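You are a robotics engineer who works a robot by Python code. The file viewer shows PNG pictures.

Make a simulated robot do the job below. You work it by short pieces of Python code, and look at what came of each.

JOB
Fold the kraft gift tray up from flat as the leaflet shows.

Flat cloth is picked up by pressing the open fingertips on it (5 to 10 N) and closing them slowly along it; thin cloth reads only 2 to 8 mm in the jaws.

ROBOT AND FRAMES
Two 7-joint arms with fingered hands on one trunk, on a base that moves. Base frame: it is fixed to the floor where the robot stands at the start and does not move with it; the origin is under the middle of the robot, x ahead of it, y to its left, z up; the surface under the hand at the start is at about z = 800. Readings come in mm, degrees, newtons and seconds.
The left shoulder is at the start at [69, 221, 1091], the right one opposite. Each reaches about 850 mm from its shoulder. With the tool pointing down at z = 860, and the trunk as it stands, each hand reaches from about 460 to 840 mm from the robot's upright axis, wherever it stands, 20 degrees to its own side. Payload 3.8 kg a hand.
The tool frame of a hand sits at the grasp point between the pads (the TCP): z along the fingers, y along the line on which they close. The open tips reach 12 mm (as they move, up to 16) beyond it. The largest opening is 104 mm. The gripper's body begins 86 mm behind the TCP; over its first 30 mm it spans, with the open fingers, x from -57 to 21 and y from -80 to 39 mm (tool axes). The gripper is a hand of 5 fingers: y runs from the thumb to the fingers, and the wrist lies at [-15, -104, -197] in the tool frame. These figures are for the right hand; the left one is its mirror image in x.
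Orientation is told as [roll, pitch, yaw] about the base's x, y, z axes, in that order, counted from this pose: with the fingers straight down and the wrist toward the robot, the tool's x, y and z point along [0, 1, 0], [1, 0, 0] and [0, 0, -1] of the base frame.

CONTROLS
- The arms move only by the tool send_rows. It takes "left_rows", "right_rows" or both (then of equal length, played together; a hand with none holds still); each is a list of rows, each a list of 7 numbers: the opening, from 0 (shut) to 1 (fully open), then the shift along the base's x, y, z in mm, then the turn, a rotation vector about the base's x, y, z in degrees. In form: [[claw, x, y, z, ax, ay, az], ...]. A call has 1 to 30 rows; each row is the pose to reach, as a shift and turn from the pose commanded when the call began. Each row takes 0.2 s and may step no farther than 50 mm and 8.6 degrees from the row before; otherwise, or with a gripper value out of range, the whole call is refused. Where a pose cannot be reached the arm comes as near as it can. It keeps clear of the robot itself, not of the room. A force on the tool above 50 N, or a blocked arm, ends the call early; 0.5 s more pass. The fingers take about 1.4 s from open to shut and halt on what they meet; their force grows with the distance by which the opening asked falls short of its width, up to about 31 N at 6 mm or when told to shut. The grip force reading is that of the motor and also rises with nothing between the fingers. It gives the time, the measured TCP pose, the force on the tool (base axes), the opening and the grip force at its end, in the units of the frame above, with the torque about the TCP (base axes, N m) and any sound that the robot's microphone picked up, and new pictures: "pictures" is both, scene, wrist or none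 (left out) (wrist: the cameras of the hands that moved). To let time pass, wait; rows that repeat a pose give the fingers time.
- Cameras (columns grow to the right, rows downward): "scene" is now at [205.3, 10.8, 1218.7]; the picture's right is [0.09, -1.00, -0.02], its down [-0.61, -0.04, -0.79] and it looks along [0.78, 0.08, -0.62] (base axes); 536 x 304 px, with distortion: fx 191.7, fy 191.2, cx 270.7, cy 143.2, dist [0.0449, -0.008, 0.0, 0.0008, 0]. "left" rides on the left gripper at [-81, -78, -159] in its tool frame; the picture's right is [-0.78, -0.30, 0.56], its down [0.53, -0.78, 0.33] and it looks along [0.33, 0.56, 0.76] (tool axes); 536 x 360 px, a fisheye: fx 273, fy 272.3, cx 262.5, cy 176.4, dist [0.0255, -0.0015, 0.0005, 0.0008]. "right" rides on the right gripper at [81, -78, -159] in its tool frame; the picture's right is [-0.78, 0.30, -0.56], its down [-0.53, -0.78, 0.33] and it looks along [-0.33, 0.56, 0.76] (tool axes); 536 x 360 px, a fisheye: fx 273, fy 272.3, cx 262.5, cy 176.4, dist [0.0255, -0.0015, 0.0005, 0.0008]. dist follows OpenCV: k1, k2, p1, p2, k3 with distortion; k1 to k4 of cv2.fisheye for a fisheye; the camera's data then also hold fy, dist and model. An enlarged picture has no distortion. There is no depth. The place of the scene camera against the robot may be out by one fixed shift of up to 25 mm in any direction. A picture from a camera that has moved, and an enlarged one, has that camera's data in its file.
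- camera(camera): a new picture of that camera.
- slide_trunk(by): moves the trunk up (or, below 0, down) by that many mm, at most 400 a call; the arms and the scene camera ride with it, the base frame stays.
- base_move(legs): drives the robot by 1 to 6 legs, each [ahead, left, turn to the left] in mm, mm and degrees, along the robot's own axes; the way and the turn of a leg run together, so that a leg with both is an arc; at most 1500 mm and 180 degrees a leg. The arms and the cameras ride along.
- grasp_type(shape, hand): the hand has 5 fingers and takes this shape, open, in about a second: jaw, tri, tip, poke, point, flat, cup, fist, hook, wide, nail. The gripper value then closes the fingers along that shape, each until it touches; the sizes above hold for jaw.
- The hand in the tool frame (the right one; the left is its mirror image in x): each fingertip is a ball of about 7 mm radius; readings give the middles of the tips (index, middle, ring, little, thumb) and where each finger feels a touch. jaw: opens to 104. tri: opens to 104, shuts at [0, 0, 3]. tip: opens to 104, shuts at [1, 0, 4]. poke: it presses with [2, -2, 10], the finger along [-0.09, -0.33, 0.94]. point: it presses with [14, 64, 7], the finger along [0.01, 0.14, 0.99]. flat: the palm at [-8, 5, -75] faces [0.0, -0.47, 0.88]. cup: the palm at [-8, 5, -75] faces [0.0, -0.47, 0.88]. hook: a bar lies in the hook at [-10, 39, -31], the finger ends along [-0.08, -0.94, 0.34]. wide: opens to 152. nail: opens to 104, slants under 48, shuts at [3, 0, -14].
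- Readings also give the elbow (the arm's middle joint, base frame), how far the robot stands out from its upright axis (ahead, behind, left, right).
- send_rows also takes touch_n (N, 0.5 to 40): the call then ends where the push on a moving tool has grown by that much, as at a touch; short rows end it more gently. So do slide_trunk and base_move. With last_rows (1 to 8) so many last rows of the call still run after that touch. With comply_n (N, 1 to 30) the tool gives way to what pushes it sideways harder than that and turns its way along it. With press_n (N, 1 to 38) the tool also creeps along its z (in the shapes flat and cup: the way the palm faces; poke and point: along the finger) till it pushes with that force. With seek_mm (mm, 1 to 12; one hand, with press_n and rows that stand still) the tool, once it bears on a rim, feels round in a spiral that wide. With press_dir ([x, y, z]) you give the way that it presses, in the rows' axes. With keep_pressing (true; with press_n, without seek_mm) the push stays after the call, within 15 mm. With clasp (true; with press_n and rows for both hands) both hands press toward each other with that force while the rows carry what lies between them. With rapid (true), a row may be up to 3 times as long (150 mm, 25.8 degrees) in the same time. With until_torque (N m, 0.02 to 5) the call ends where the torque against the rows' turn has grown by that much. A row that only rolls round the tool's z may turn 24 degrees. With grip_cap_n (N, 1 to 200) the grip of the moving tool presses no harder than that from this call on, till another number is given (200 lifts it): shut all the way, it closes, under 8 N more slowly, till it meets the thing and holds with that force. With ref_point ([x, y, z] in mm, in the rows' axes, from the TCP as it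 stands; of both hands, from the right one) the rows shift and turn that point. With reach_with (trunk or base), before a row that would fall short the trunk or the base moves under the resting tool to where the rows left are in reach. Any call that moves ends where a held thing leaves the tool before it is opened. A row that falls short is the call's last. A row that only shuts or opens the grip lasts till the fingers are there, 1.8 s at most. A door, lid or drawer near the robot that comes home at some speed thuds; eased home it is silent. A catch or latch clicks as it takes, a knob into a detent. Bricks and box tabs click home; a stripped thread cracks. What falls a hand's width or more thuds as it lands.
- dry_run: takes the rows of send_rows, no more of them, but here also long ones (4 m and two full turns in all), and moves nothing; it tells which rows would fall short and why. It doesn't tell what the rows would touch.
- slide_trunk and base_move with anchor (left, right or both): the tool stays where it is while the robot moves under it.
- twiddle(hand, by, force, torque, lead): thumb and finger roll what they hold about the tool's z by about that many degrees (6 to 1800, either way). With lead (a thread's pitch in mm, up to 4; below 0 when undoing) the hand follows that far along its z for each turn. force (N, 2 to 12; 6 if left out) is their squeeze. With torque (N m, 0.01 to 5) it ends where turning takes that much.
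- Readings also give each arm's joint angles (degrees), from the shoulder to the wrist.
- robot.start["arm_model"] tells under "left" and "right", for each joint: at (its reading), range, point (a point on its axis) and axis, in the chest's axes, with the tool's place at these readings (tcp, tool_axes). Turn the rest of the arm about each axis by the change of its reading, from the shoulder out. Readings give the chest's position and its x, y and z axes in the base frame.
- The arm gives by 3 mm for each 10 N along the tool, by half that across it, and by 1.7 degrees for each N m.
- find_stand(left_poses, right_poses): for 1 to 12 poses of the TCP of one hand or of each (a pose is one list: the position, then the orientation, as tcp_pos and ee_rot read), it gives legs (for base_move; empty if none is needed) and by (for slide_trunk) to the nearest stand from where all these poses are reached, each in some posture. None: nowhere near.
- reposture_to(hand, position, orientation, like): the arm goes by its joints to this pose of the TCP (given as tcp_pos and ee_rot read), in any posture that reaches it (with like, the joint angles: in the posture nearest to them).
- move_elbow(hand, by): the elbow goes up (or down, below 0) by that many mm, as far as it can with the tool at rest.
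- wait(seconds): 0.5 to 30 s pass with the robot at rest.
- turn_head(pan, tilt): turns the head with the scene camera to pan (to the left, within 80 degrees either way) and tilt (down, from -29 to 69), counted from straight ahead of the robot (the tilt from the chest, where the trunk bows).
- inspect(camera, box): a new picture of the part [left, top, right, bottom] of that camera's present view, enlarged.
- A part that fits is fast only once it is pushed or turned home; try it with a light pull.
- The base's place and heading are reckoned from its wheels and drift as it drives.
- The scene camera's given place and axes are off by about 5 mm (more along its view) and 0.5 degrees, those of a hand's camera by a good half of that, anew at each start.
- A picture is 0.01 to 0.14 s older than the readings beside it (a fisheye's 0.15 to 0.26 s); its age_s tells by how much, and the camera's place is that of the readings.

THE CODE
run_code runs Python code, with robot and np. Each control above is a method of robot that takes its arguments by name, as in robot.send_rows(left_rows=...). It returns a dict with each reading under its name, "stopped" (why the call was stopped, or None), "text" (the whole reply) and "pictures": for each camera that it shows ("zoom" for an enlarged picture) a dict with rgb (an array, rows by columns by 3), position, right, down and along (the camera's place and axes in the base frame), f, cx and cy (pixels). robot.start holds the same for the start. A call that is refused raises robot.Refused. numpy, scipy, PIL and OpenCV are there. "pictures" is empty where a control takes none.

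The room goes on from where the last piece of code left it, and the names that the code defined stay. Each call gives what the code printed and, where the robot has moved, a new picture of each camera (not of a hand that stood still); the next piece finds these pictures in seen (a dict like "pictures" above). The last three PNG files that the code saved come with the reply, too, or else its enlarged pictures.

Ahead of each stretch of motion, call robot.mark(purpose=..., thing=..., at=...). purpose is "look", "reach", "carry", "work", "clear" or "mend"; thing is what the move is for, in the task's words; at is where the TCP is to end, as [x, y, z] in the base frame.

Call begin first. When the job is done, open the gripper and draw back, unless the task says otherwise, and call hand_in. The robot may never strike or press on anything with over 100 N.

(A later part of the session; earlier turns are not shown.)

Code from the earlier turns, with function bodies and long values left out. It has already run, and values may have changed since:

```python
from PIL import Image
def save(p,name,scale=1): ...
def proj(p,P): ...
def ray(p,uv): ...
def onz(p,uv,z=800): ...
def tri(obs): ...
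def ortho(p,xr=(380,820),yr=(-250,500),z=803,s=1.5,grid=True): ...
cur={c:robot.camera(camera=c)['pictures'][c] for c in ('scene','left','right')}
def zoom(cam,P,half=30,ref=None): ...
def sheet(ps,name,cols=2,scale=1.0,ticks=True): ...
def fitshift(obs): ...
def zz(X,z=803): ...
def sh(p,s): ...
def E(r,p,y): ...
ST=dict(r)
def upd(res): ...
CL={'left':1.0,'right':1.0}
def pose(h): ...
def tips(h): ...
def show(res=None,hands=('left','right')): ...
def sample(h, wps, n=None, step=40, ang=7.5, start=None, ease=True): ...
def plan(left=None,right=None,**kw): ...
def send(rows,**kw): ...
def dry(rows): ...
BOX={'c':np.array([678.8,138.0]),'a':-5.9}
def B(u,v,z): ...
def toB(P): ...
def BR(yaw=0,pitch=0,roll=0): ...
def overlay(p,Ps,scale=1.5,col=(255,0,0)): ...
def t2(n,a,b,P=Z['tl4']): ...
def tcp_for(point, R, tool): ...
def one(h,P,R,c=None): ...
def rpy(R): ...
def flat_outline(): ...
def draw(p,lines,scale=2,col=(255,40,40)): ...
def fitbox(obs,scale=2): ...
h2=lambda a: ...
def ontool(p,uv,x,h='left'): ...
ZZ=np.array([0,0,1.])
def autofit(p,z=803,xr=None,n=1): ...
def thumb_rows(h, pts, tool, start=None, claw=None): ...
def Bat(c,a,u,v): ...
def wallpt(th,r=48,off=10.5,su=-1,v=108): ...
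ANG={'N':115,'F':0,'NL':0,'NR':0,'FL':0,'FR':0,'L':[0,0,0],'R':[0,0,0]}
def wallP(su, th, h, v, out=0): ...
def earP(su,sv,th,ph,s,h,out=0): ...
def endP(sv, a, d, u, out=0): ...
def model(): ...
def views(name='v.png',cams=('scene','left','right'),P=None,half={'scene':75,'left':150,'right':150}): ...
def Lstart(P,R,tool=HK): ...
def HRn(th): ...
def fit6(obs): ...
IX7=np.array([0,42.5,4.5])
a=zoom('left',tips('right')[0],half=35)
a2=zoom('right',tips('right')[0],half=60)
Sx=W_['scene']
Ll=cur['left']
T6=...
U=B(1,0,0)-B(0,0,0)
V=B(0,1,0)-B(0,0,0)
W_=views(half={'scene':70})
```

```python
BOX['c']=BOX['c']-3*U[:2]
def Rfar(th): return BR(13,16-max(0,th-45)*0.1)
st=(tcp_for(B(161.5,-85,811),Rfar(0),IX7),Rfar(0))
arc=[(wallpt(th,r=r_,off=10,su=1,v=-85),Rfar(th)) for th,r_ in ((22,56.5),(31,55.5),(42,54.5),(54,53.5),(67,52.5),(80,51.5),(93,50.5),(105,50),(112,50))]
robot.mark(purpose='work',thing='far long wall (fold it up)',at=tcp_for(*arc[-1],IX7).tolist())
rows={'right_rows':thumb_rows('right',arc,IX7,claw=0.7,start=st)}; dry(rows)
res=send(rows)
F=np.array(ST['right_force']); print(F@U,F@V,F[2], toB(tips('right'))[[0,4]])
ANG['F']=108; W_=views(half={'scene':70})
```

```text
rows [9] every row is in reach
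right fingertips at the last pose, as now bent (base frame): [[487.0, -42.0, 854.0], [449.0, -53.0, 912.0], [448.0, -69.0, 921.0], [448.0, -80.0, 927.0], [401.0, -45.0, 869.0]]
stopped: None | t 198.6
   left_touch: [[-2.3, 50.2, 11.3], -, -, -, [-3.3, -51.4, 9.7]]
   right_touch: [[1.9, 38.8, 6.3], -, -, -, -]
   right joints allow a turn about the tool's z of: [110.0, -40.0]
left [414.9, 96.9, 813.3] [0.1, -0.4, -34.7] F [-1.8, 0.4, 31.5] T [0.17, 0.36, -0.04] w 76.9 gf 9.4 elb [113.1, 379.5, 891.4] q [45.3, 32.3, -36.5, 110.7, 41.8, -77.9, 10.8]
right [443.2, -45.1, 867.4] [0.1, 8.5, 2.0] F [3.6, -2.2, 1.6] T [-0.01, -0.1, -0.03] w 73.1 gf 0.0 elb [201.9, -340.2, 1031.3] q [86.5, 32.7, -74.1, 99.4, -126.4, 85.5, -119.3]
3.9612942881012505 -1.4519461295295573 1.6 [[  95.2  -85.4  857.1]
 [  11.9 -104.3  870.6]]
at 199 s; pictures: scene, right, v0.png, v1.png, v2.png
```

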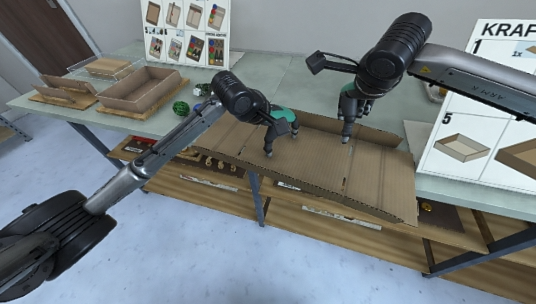

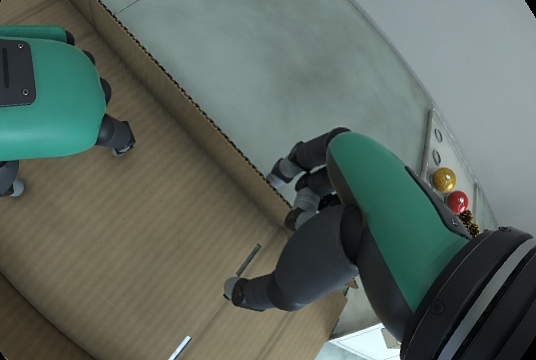

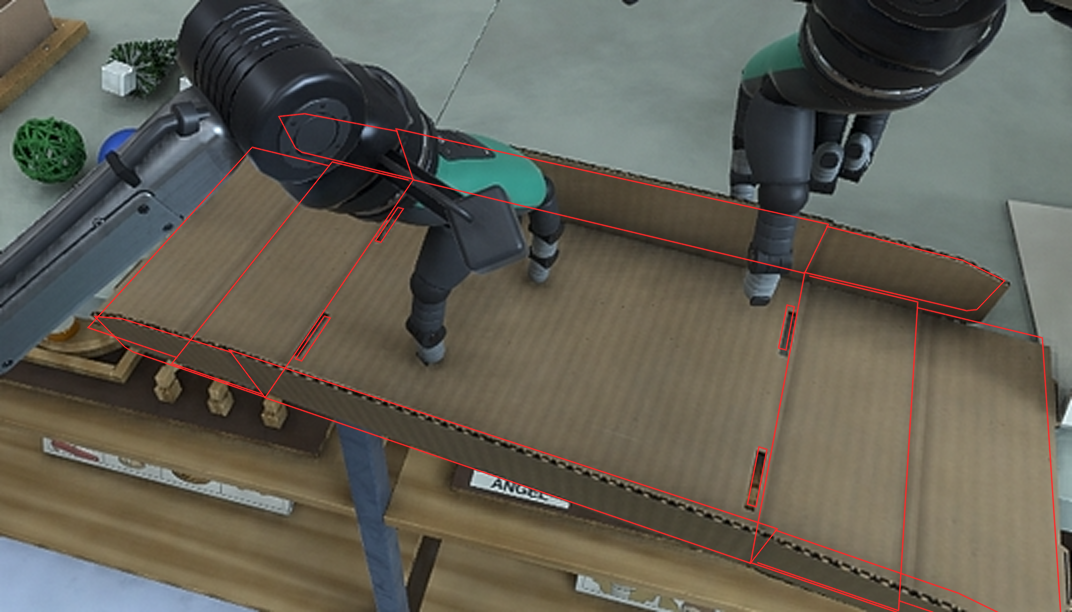

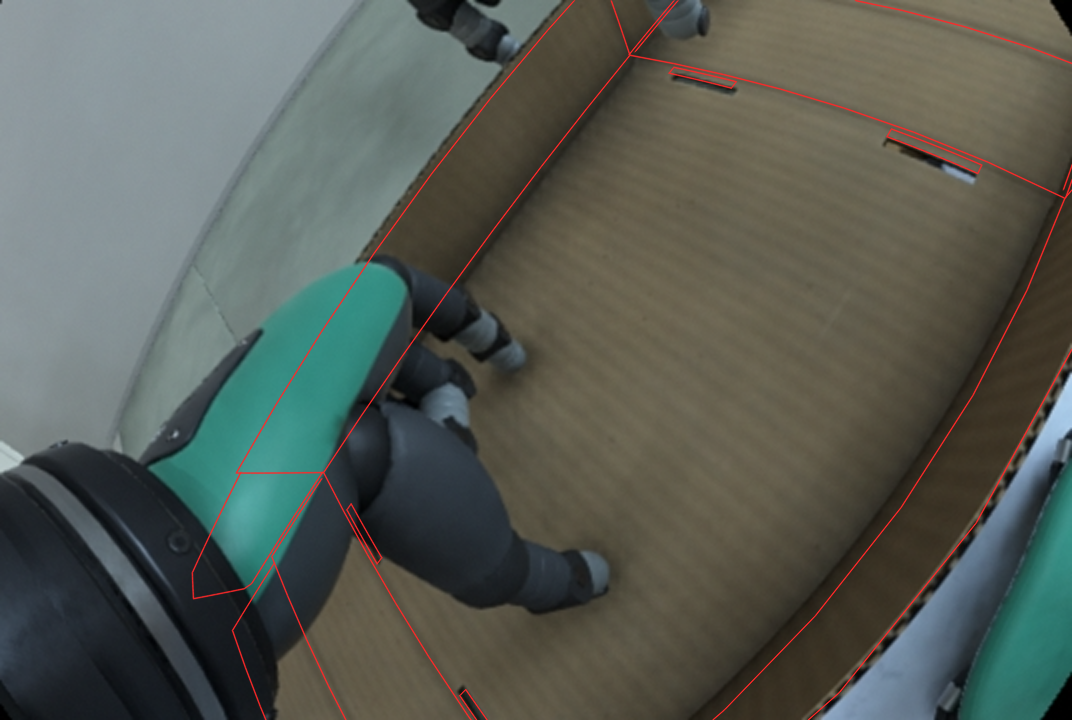

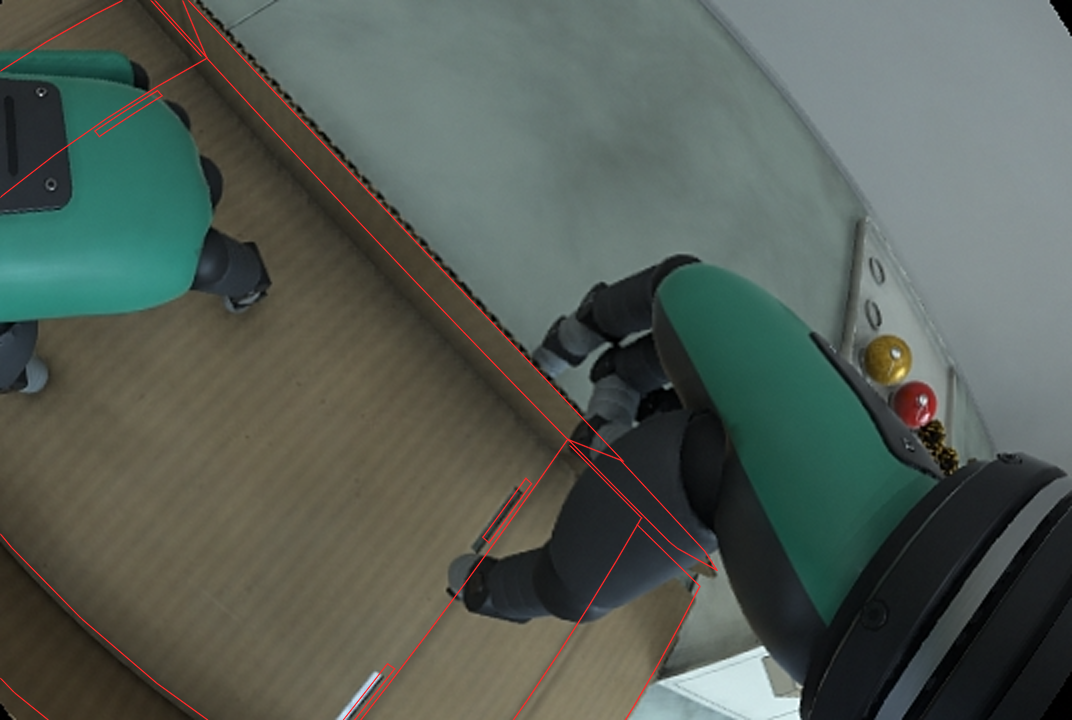

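```python
print('knuckle',toB(onz(W_['right'],h2((270,285)),847)))
robot.mark(purpose='work',thing='far long wall (crease it so that it stays up)',at=tcp_for(wallpt(148,r=46,off=10,su=1,v=-85),Rfar(148),IX7).tolist())
res=send({'left_rows':[[0.56,0,0,0,0,0,0]]*4},press_n=28,keep_pressing=True,grip_cap_n=200)
print(toB(tips('left'))[[0,4]],ST['left_fingertips'])
cur['right']=robot.camera(camera='right')['pictures']['right']
Image.fromarray(draw(cur['right'],model()+[np.array([B(*wallP(1,142,60.5,v)) for v in (-136,136)])],2)).save('v2.png')
```

```text
knuckle [ 38.6   9.4 847. ]
stopped: None | t 199.8
   left_touch: [[-6.5, -1.5, 1.0], -, -, -, -]
   right_touch: [[0.0, 38.0, 6.3], -, -, -, -]
   left joints allow a turn about the tool's z of: [180.0, -100.0]
left [415.4, 98.7, 807.2] [0.0, -0.5, -34.6] F [-0.9, 3.9, 22.3] T [-0.04, 0.16, -0.03] w 70.7 gf 31.5 elb [107.4, 379.3, 888.8] q [44.5, 32.6, -36.5, 110.5, 41.5, -77.0, 10.6]
right [443.3, -44.6, 867.1] [0.0, 8.8, 2.2] F [3.5, -1.9, 1.6] T [-0.01, -0.1, -0.09] w 71.7 gf 0.0 elb [201.9, -340.2, 1031.3] q [86.5, 32.7, -74.1, 99.4, -126.2, 85.5, -119.4]
[[ -1.4  36.2 811.2]
 [ -9.4  42.1 812.1]] [[-3.7, 0.9, -4.0], [8.8, -2.1, -58.1], [25.1, -3.9, -65.1], [37.5, -5.5, -70.9], [-1.5, -8.8, -5.0]]
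at 200 s; pictures: scene, left, v2.png
```

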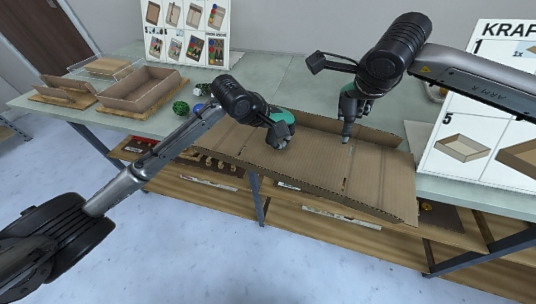

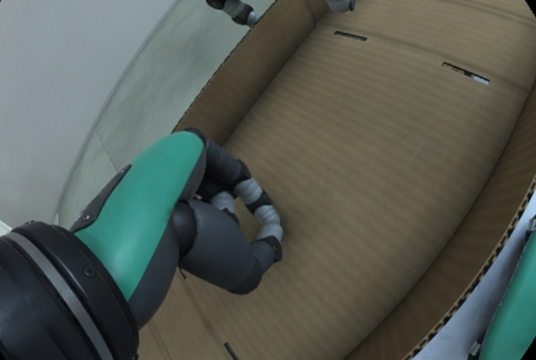

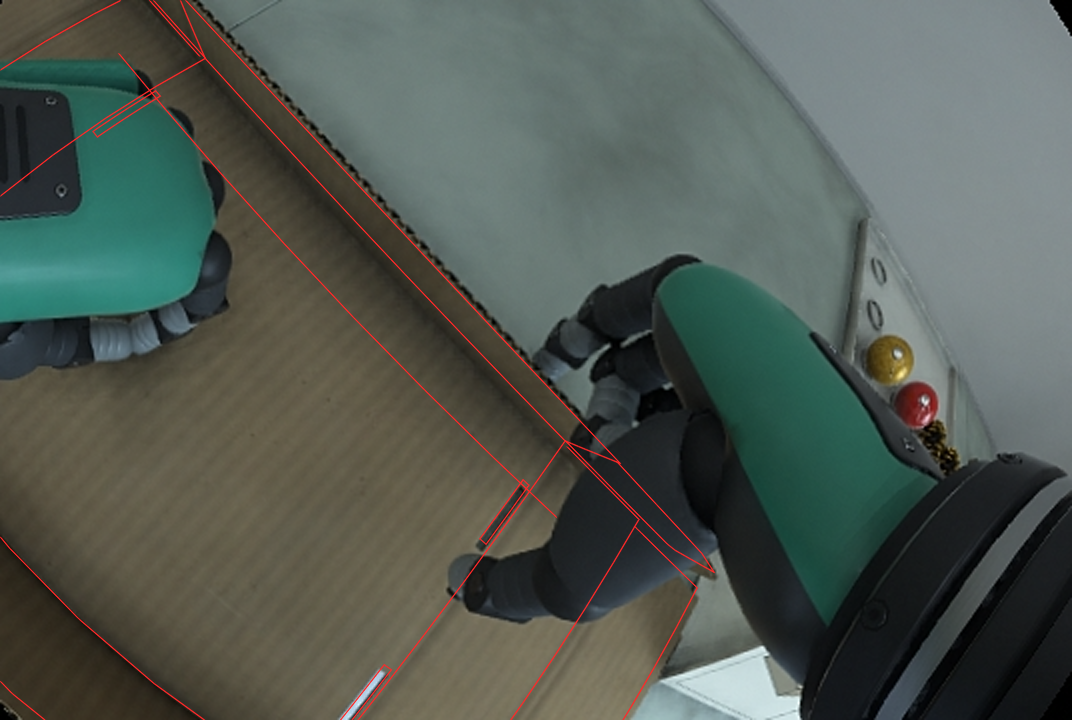

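```python
CL['left']=0.56
st=(tcp_for(wallpt(112,r=53,off=10,su=1,v=-85)+[0,0,0],Rfar(112),IX7),Rfar(112))
arc=[(wallpt(th,r=r_,off=10,su=1,v=-85),Rfar(min(th,130))) for th,r_ in ((122,50),(132,48),(141,47),(147,46),(151,46),(151,46),(151,46),(151,46),(151,46),(151,46))]
res=send({'right_rows':thumb_rows('right',arc,IX7,claw=0.7,start=st)},pictures='scene')
F=np.array(ST['right_force']); print(F@U,F@V,F[2], toB(tips('right'))[[0,4]])
ANG['F']=140; W_=views(cams=('scene','left'),half={'scene':70})
```

```text
stopped: None | t 201.9
   left_touch: [[-7.1, -1.8, 1.2], -, -, -, [-4.6, -6.7, -0.8]]
   right_touch: [[0.5, 40.4, 8.0], -, -, -, -]
   right joints allow a turn about the tool's z of: [130.0, -40.0]
left [415.3, 98.6, 807.1] [0.0, -0.7, -34.7] F [0.8, 3.6, 26.7] T [-0.07, 0.22, -0.06] w 70.5 gf 31.3 elb [108.1, 375.8, 888.8] q [44.4, 32.6, -36.4, 110.4, 41.4, -76.6, 10.6]
right [420.0, -37.9, 847.0] [0.2, 6.4, 2.5] F [1.6, -0.9, 6.5] T [0.03, -0.28, -0.03] w 71.7 gf 0.0 elb [195.8, -350.6, 1015.9] q [83.9, 35.2, -76.0, 106.4, -130.8, 84.4, -114.3]
1.745334983492804 -0.5690393619039554 6.5 [[  71.8  -82.8  838.5]
 [ -12.1 -103.2  849.6]]
at 202 s; pictures: scene, right, v0.png, v1.png
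```

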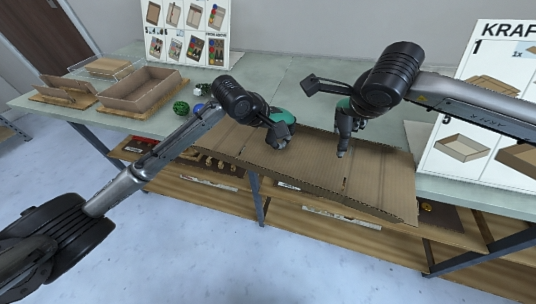

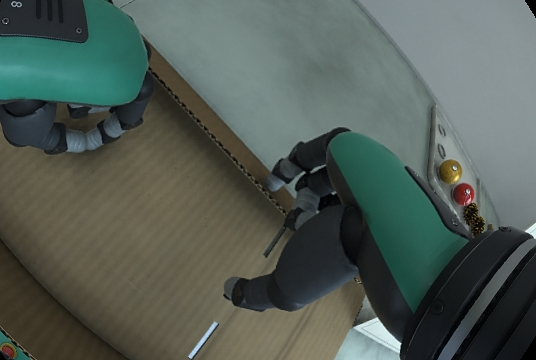

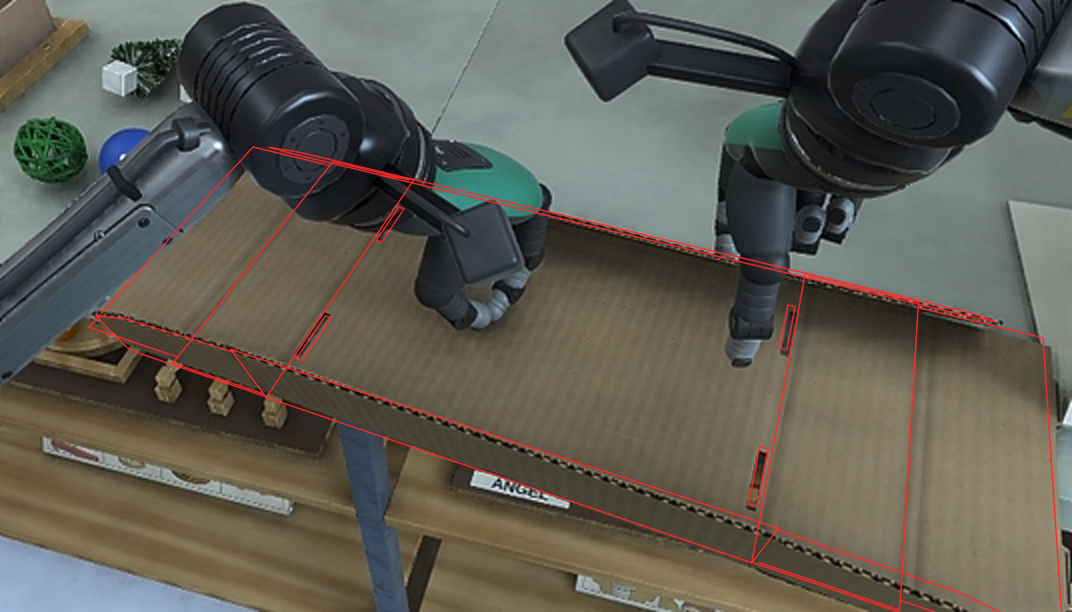

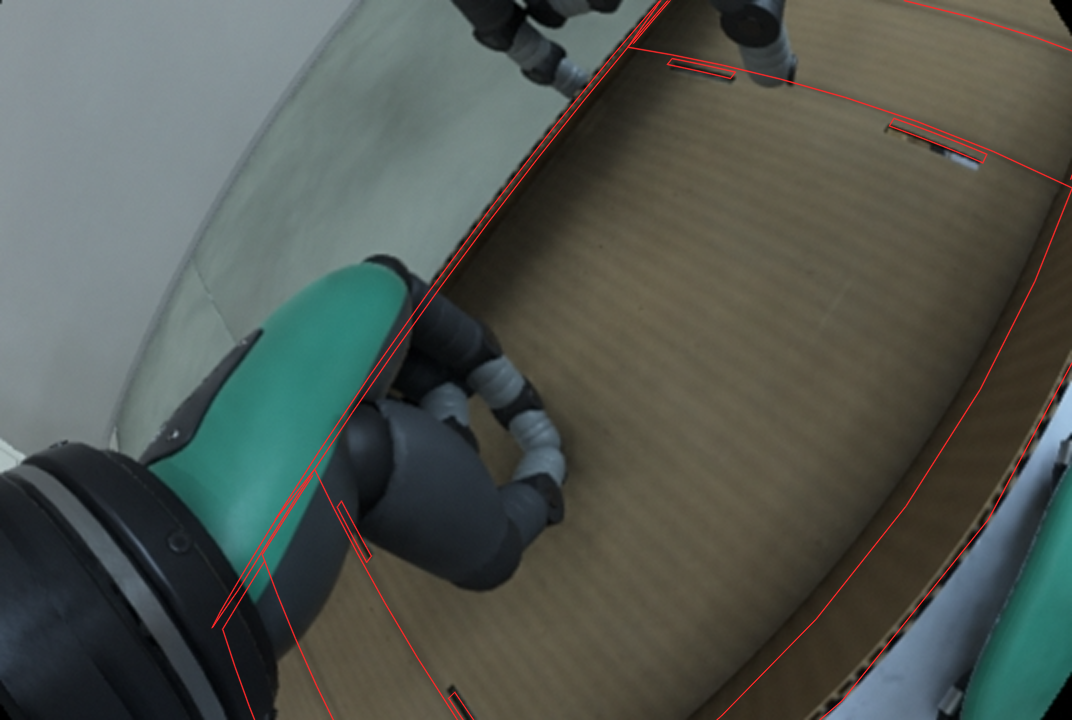

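```python
st=(tcp_for(wallpt(151,r=46,off=10,su=1,v=-85),Rfar(130),IX7),Rfar(130))
arc=[(wallpt(th,r=46,off=10,su=1,v=-85),Rfar(130)) for th in (157,163,168,168,168,168,168)]
robot.mark(purpose='work',thing='far long wall (crease it so that it stays up)',at=tcp_for(*arc[-1],IX7).tolist())
res=send({'right_rows':thumb_rows('right',arc,IX7,claw=0.7,start=st)})
F=np.array(ST['right_force']); print(F@U,F@V,F[2], toB(tips('right'))[[0,4]])
ANG['F']=150; W_=views(cams=('scene','right'),half={'scene':70})
```

```text
stopped: None | t 203.5
   left_touch: [[-5.6, -2.1, 1.5], -, -, -, [-4.3, -6.3, -0.5]]
   right_touch: [[-0.2, 44.1, 7.1], -, -, -, -]
   right joints allow a turn about the tool's z of: [140.0, -40.0]
left [415.2, 98.7, 807.1] [0.0, -1.0, -34.6] F [1.2, 4.3, 27.7] T [-0.13, 0.18, 0.03] w 70.5 gf 30.5 elb [106.7, 379.3, 888.5] q [44.3, 32.6, -36.4, 110.3, 41.3, -76.4, 10.5]
right [415.7, -36.8, 842.8] [0.1, 5.0, 1.9] F [2.9, -2.1, 18.8] T [-0.02, -0.85, -0.14] w 71.7 gf 0.0 elb [194.6, -351.8, 1013.2] q [83.3, 35.4, -76.8, 107.9, -133.1, 84.2, -112.4]
3.255269412694388 -1.4910469646446445 18.8 [[  69.5  -83.9  835.1]
 [ -16.7 -102.5  844.3]]
at 204 s; pictures: scene, right, v0.png, v1.png
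```

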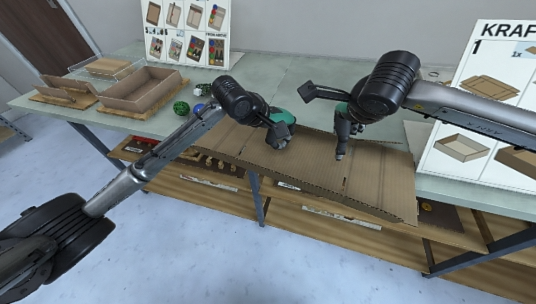

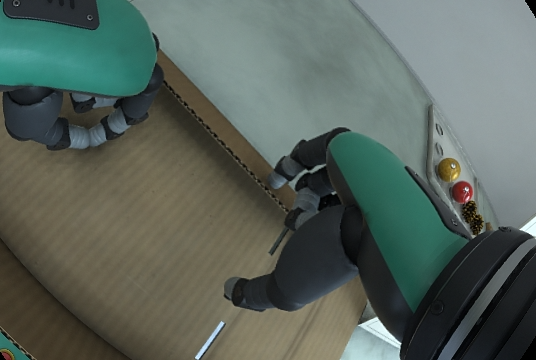

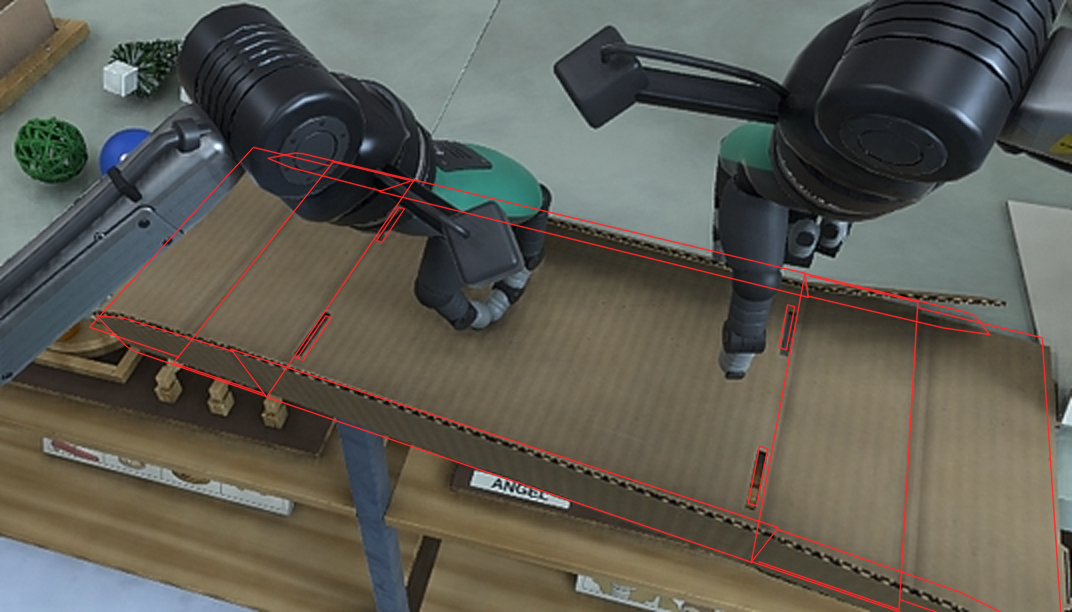

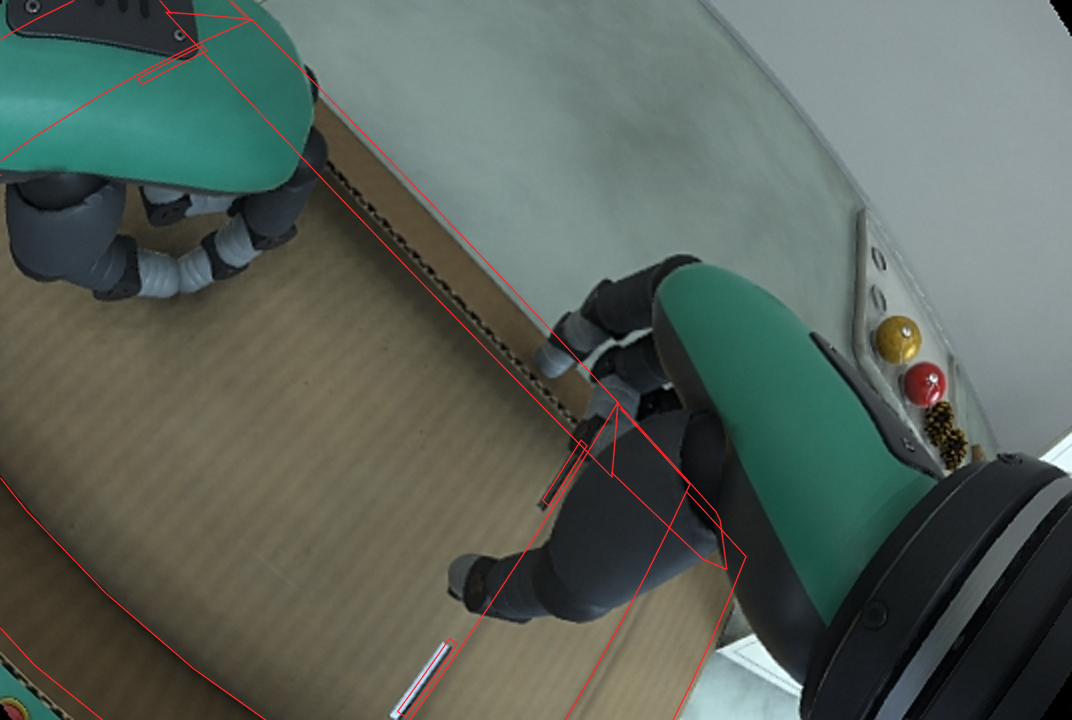

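```python
st=(tcp_for(wallpt(168,r=46,off=10,su=1,v=-85),Rfar(130),IX7),Rfar(130))
arc=[(wallpt(th,r=r_,off=10,su=1,v=v_),Rfar(130)) for th,r_,v_ in ((154,47,-85),(136,49,-85),(116,51,-85),(96,54,-87),(80,60,-92),(72,72,-104),(72,86,-122),(72,92,-138))]
robot.mark(purpose='clear',thing='far long wall',at=tcp_for(*arc[-1],IX7).tolist())
rows={'right_rows':thumb_rows('right',arc,IX7,claw=0.7,start=st)}; dry(rows)
res=send(rows)
robot.mark(purpose='reach',thing='far right ear',at=ST['right_tcp_pos'])
res=upd(robot.grasp_type(shape='poke',hand='right')); CL['right']=1.0; show(res,['right']); print(ST['right_fingertips'],toB(tips('right')))
ANG['F']=77; W_=views(half={'scene':70})
```

```text
rows [8] every row is in reach
right fingertips at the last pose, as now bent (base frame): [[526.0, -105.0, 886.0], [485.0, -114.0, 942.0], [483.0, -130.0, 952.0], [483.0, -141.0, 958.0], [437.0, -107.0, 898.0]]
stopped: None | t 206.2
   left_touch: [[-6.3, -1.7, 1.1], -, -, -, [-4.9, -6.9, 0.9]]
   right joints allow a turn about the tool's z of: [110.0, -30.0]
left [415.4, 98.6, 807.0] [0.0, -0.8, -34.7] F [0.4, 2.2, 27.9] T [-0.1, 0.22, 0.02] w 70.5 gf 30.8 elb [106.7, 379.3, 888.5] q [44.4, 32.6, -36.4, 110.5, 41.5, -76.6, 10.6]
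right [482.7, -104.2, 891.8] [-0.1, 7.5, 2.2] F [0.5, 0.1, 0.2] T [-0.03, -0.02, -0.02] w 72.6 gf 0.1 elb [191.8, -365.0, 1045.5] q [89.0, 38.3, -71.9, 94.6, -122.3, 82.0, -129.2]
stopped: None | t 207.8
   left_touch: [[-5.8, -2.3, 1.5], -, -, -, [-5.6, -6.8, -0.5]]
right [482.6, -104.1, 891.9] [-0.1, 7.3, 2.2] F [0.2, -0.6, -0.1] T [-0.04, 0.01, 0.02] w 0.0 gf 0.1 elb [191.8, -365.0, 1045.5] q [89.0, 38.4, -71.9, 94.6, -122.4, 82.0, -129.1]
[[2.5, 4.5, 4.6], [-10.4, -2.9, -44.3], [-25.2, -7.1, -50.5], [-38.2, -7.9, -56.5], [12.0, 1.3, -39.2]] [[ 108.1 -142.4  886.8]
 [ 110.  -155.1  936.2]
 [ 110.2 -170.3  942.9]
 [ 113.2 -183.   949. ]
 [ 108.2 -132.6  930.6]]
at 208 s; pictures: scene, right, v0.png, v1.png, v2.png
```

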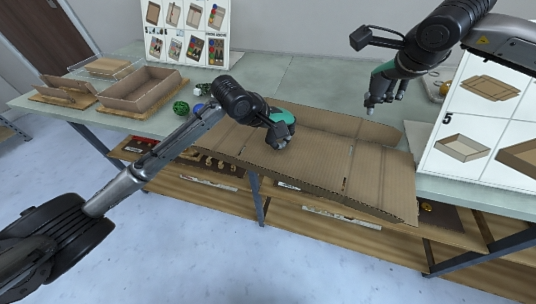

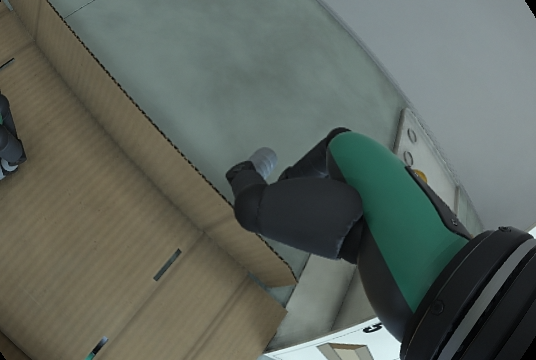

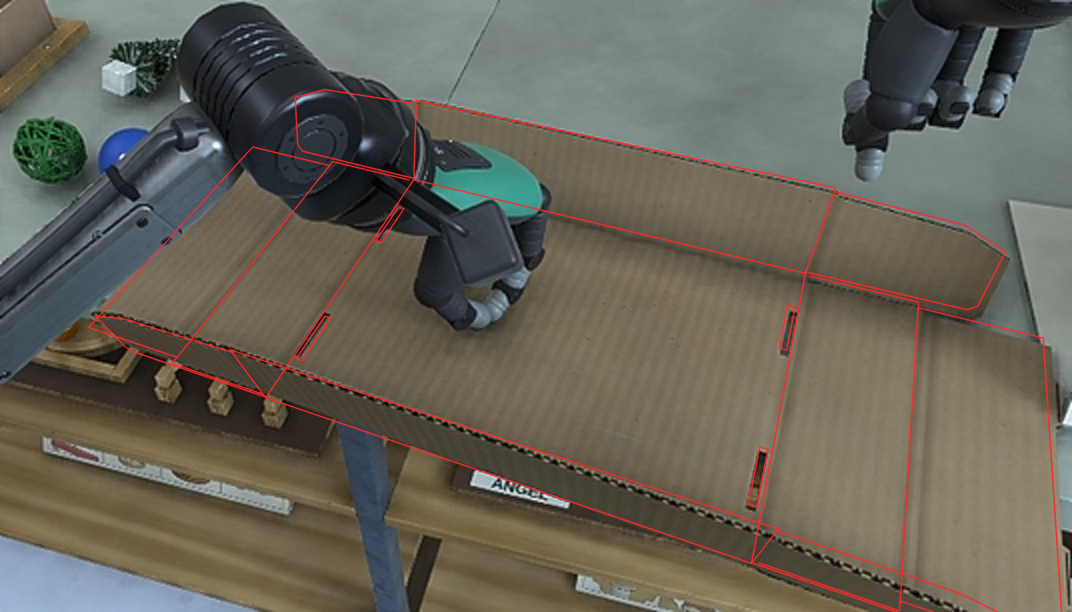

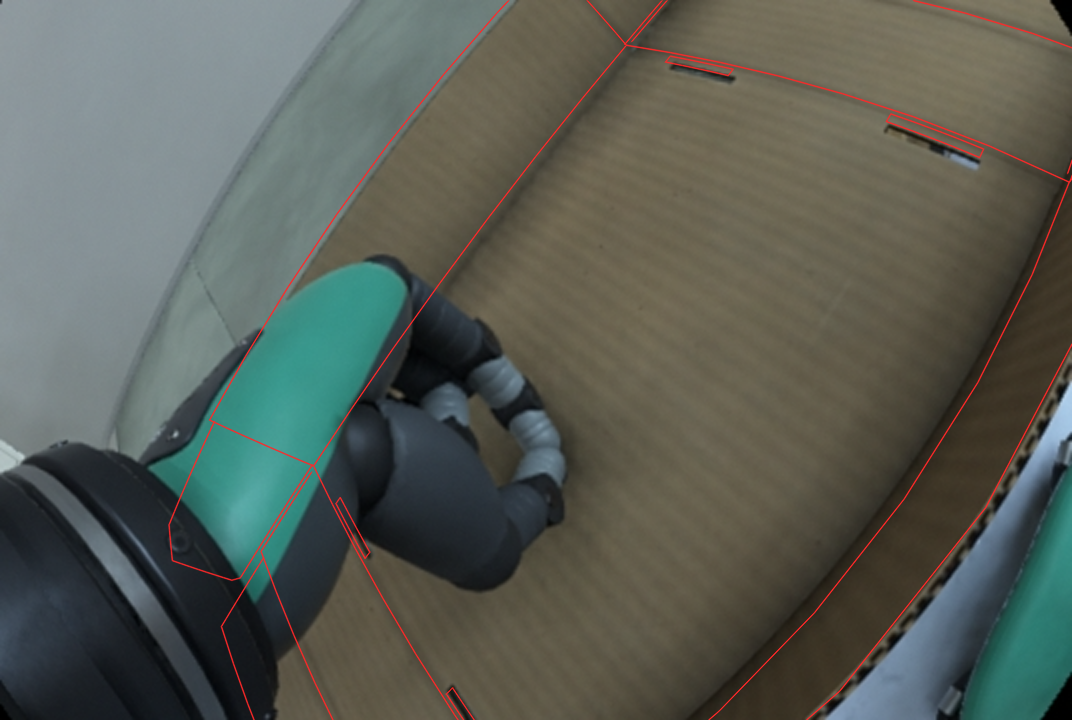

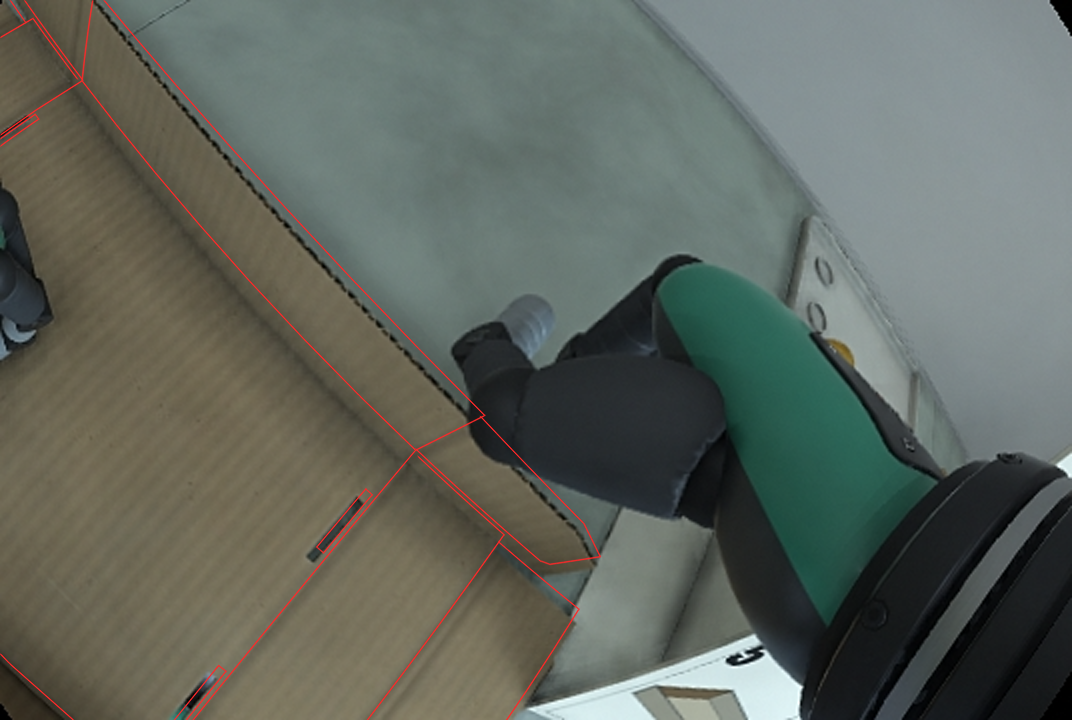

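```python
BOX['c']=BOX['c']-1.5*U[:2]
PK={'right':np.array([2.5,4.5,4.6]),'left':np.array([-2.5,4.5,4.6])}
def ear_arc(su,sv,phis,R,s=45,h=40,th0=77):
    return [(B(*earP(su,sv,th0+9*np.cos(np.radians(f))*min(1,max(0,f)/25),f,s,h,10)),R) for f in phis]
Re=BR(13,-3)
pre=[(B(128,-165,882),BR(13,3)),(B(139,-179,864),BR(13,-1)),(B(136,-181,844),Re)]
arc=ear_arc(1,-1,(0,22,45,68,90,112,132,146,153,153,153,153),Re)
print(np.array([toB(p) for p,_ in arc]))
robot.mark(purpose='work',thing='far right ear (fold it in)',at=tcp_for(*arc[-1],PK['right']).tolist())
rows={'right_rows':thumb_rows('right',pre+arc,PK['right'],claw=1.0)}; d=dry(rows)
res=send(rows,pictures='both')
F=np.array(ST['right_force']); print(F@U,F@V,F[2], toB(tips('right'))[0])
ANG['F']=72; ANG['FR']=148; W_=views(cams=('scene','left'),half={'scene':70})
```

```text
[[ 123.2 -180.5  839.7]
 [ 100.9 -181.   843.6]
 [  84.5 -174.4  845.6]
 [  73.7 -161.6  848.8]
 [  69.7 -145.5  852.1]
 [  72.1 -127.9  854.2]
 [  79.6 -112.8  853.9]
 [  87.1 -103.8  852.2]
 [  91.5  -99.9  850.9]
 [  91.5  -99.9  850.9]
 [  91.5  -99.9  850.9]
 [  91.5  -99.9  850.9]]
rows [15] every row is in reach
right fingertips at the last pose, as now bent (base frame): [[475.0, -58.0, 855.0], [465.0, -70.0, 903.0], [462.0, -85.0, 909.0], [461.0, -98.0, 915.0], [469.0, -48.0, 897.0]]
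stopped: None | t 211.3
   left_touch: [[-6.8, -1.9, 0.7], -, -, -, [-4.9, -7.1, 0.3]]
   right_touch: [[5.0, 8.7, 4.5], -, -, -, -]
   right joints allow a turn about the tool's z of: [130.0, -40.0]
left [415.4, 98.6, 807.0] [0.0, -0.8, -34.7] F [0.2, 1.6, 27.1] T [-0.08, 0.2, -0.01] w 70.5 gf 31.0 elb [106.7, 379.3, 888.5] q [44.4, 32.6, -36.4, 110.5, 41.5, -76.5, 10.6]
right [469.5, -58.4, 857.6] [0.0, -2.9, 1.9] F [-0.8, -0.1, 0.2] T [0.01, 0.01, -0.01] w 0.0 gf 0.0 elb [188.4, -358.4, 1017.2] q [83.5, 37.0, -75.4, 103.6, -138.8, 77.8, -116.1]
-0.7648971124130164 -0.25481838124865985 0.2 [  85.9 -101.   855.2]
at 211 s; pictures: scene, right, v0.png, v1.png
```

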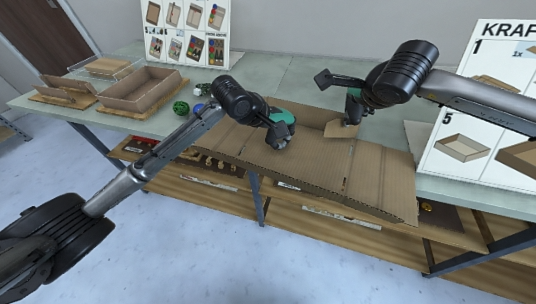

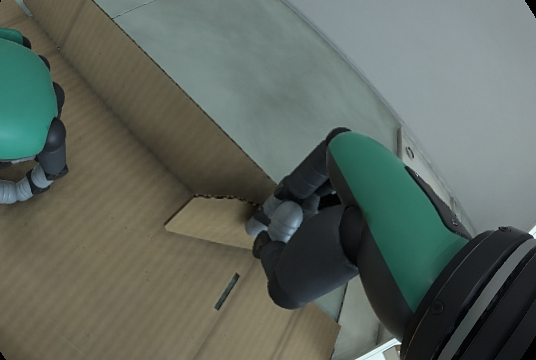

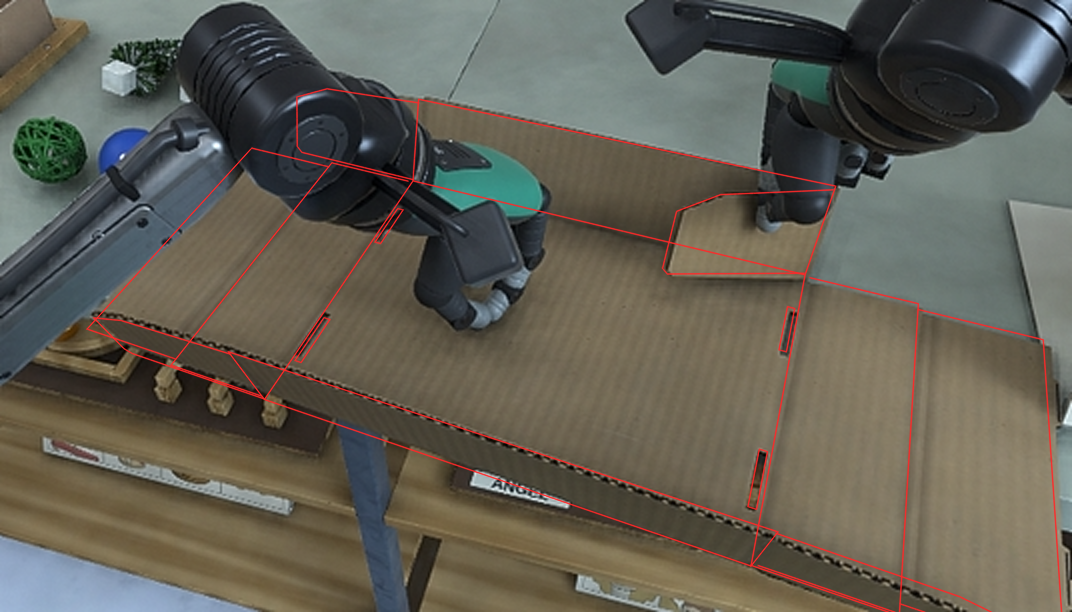

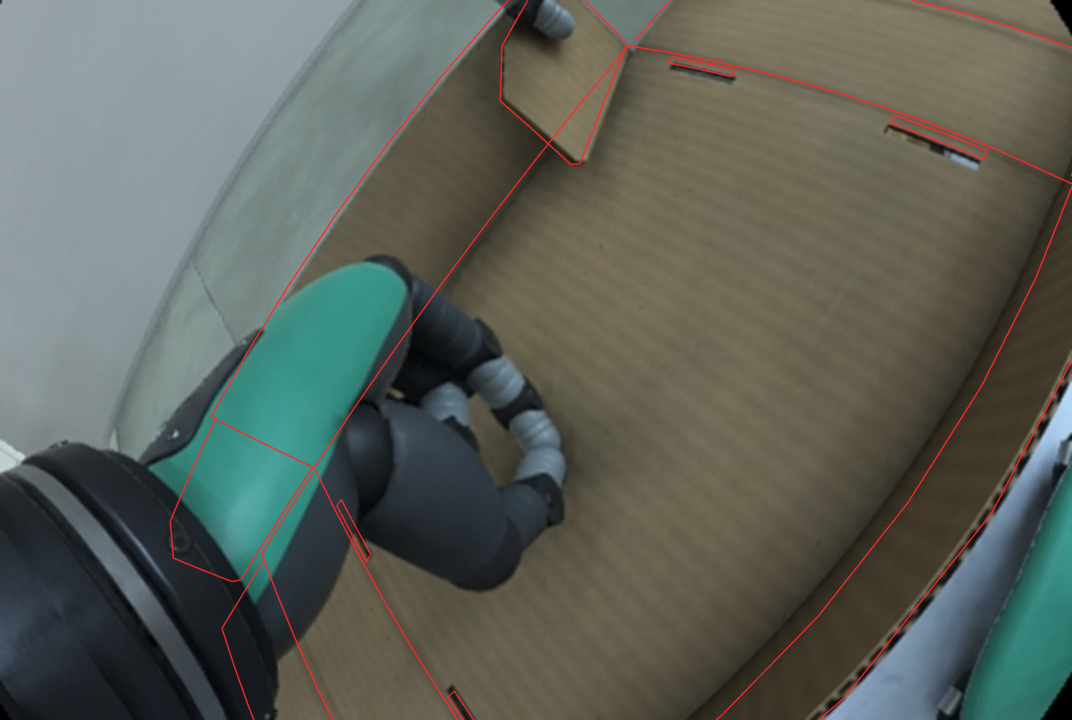

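```python
print(ST['right_fingertips'][0]); PK['right']=np.array([2.6,0.3,3.4]); PK['left']=np.array([-2.6,0.3,3.4])
back=ear_arc(1,-1,(135,112,90,70),Re)
cross=[(B(62,-178,876),BR(12,1)),(B(20,-186,890),BR(10,6)),(B(-25,-186,892),BR(8,11)),(B(-70,-186,890),BR(6,15)),(B(-112,-184,886),BR(5,18)),(B(-138,-182,868),BR(5,18)),(B(-140,-181,845),BR(5,18))]
arc=[(B(*earP(-1,-1,77+9*np.cos(np.radians(f))*min(1,f/25),f,45,40,10+o)),BR(yw,pt)) for f,o,yw,pt in ((0,10,5,18),(22,9,7,16),(45,7,10,13),(68,4,14,10),(90,1,18,7),(112,0,21,4),(132,0,24,1),(146,0,25,0),(153,0,25,0),(153,0,25,0),(153,0,25,0),(153,0,25,0))]
r1={'right_rows':thumb_rows('right',back+cross+arc,PK['right'],claw=1.0)}; d=dry(r1)
if d['text'].startswith('every'):
    robot.mark(purpose='reach',thing='near right ear',at=tcp_for(*cross[-1],PK['right']).tolist())
    send({'right_rows':thumb_rows('right',back+cross,PK['right'],claw=1.0)})
    print(toB(tips('right'))[0])
    robot.mark(purpose='work',thing='near right ear (fold it in)',at=tcp_for(*arc[-1],PK['right']).tolist())
    res=send({'right_rows':thumb_rows('right',arc,PK['right'],claw=1.0)},pictures='both')
    F=np.array(ST['right_force']); print(F@U,F@V,F[2], toB(tips('right'))[0])
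    ANG.update(F=77,FR=78,N=72,NR=148); W_=views(cams=('scene','left'),half={'scene':70})
```

```text
[2.1, 1.7, 2.5]
rows [23] every row is in reach
right fingertips at the last pose, as now bent (base frame): [[300.0, -23.0, 852.0], [298.0, -34.0, 902.0], [299.0, -51.0, 910.0], [299.0, -63.0, 916.0], [295.0, -20.0, 896.0]]
stopped: None | t 214.7
   left_touch: [[-5.8, -1.9, 0.8], -, -, -, [-5.1, -6.0, -0.2]]
   right joints allow a turn about the tool's z of: [290.0, -60.0]
left [415.4, 98.6, 807.0] [0.0, -0.8, -34.7] F [-0.4, 1.6, 27.7] T [-0.08, 0.19, -0.06] w 70.4 gf 30.7 elb [106.7, 379.3, 888.5] q [44.4, 32.6, -36.4, 110.5, 41.5, -76.5, 10.6]
right [234.6, -96.6, 848.0] [0.0, 18.0, -6.2] F [-0.7, -0.4, -0.8] T [0.03, 0.01, 0.04] w 0.0 gf 0.1 elb [130.0, -428.6, 1024.1] q [78.6, 54.3, -73.1, 140.7, -119.4, 98.2, -93.2]
[-137.6 -184.8  845.1]
stopped: None | t 218.3
   left_touch: [[-5.9, -2.0, 0.8], -, -, -, [-4.7, -5.8, -0.8]]
   right_touch: [[8.0, -4.9, 4.6], -, -, -, -]
   right joints allow a turn about the tool's z of: [300.0, -50.0]
left [415.4, 98.6, 807.0] [0.0, -0.8, -34.7] F [-0.3, 2.5, 27.0] T [-0.09, 0.22, 0.02] w 70.4 gf 31.4 elb [106.7, 379.3, 888.5] q [44.4, 32.6, -36.4, 110.5, 41.5, -76.5, 10.6]
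right [298.9, -20.7, 854.1] [-0.2, 0.1, 13.6] F [0.5, 0.4, -0.6] T [-0.02, 0.01, -0.01] w 0.0 gf 0.1 elb [168.8, -384.3, 1011.3] q [80.5, 43.1, -78.7, 134.5, -139.0, 88.0, -106.9]
0.4119288715762849 0.4902189355398946 -0.6 [-93.8 -98.3 852.1]
at 218 s; pictures: scene, right, v0.png, v1.png
```

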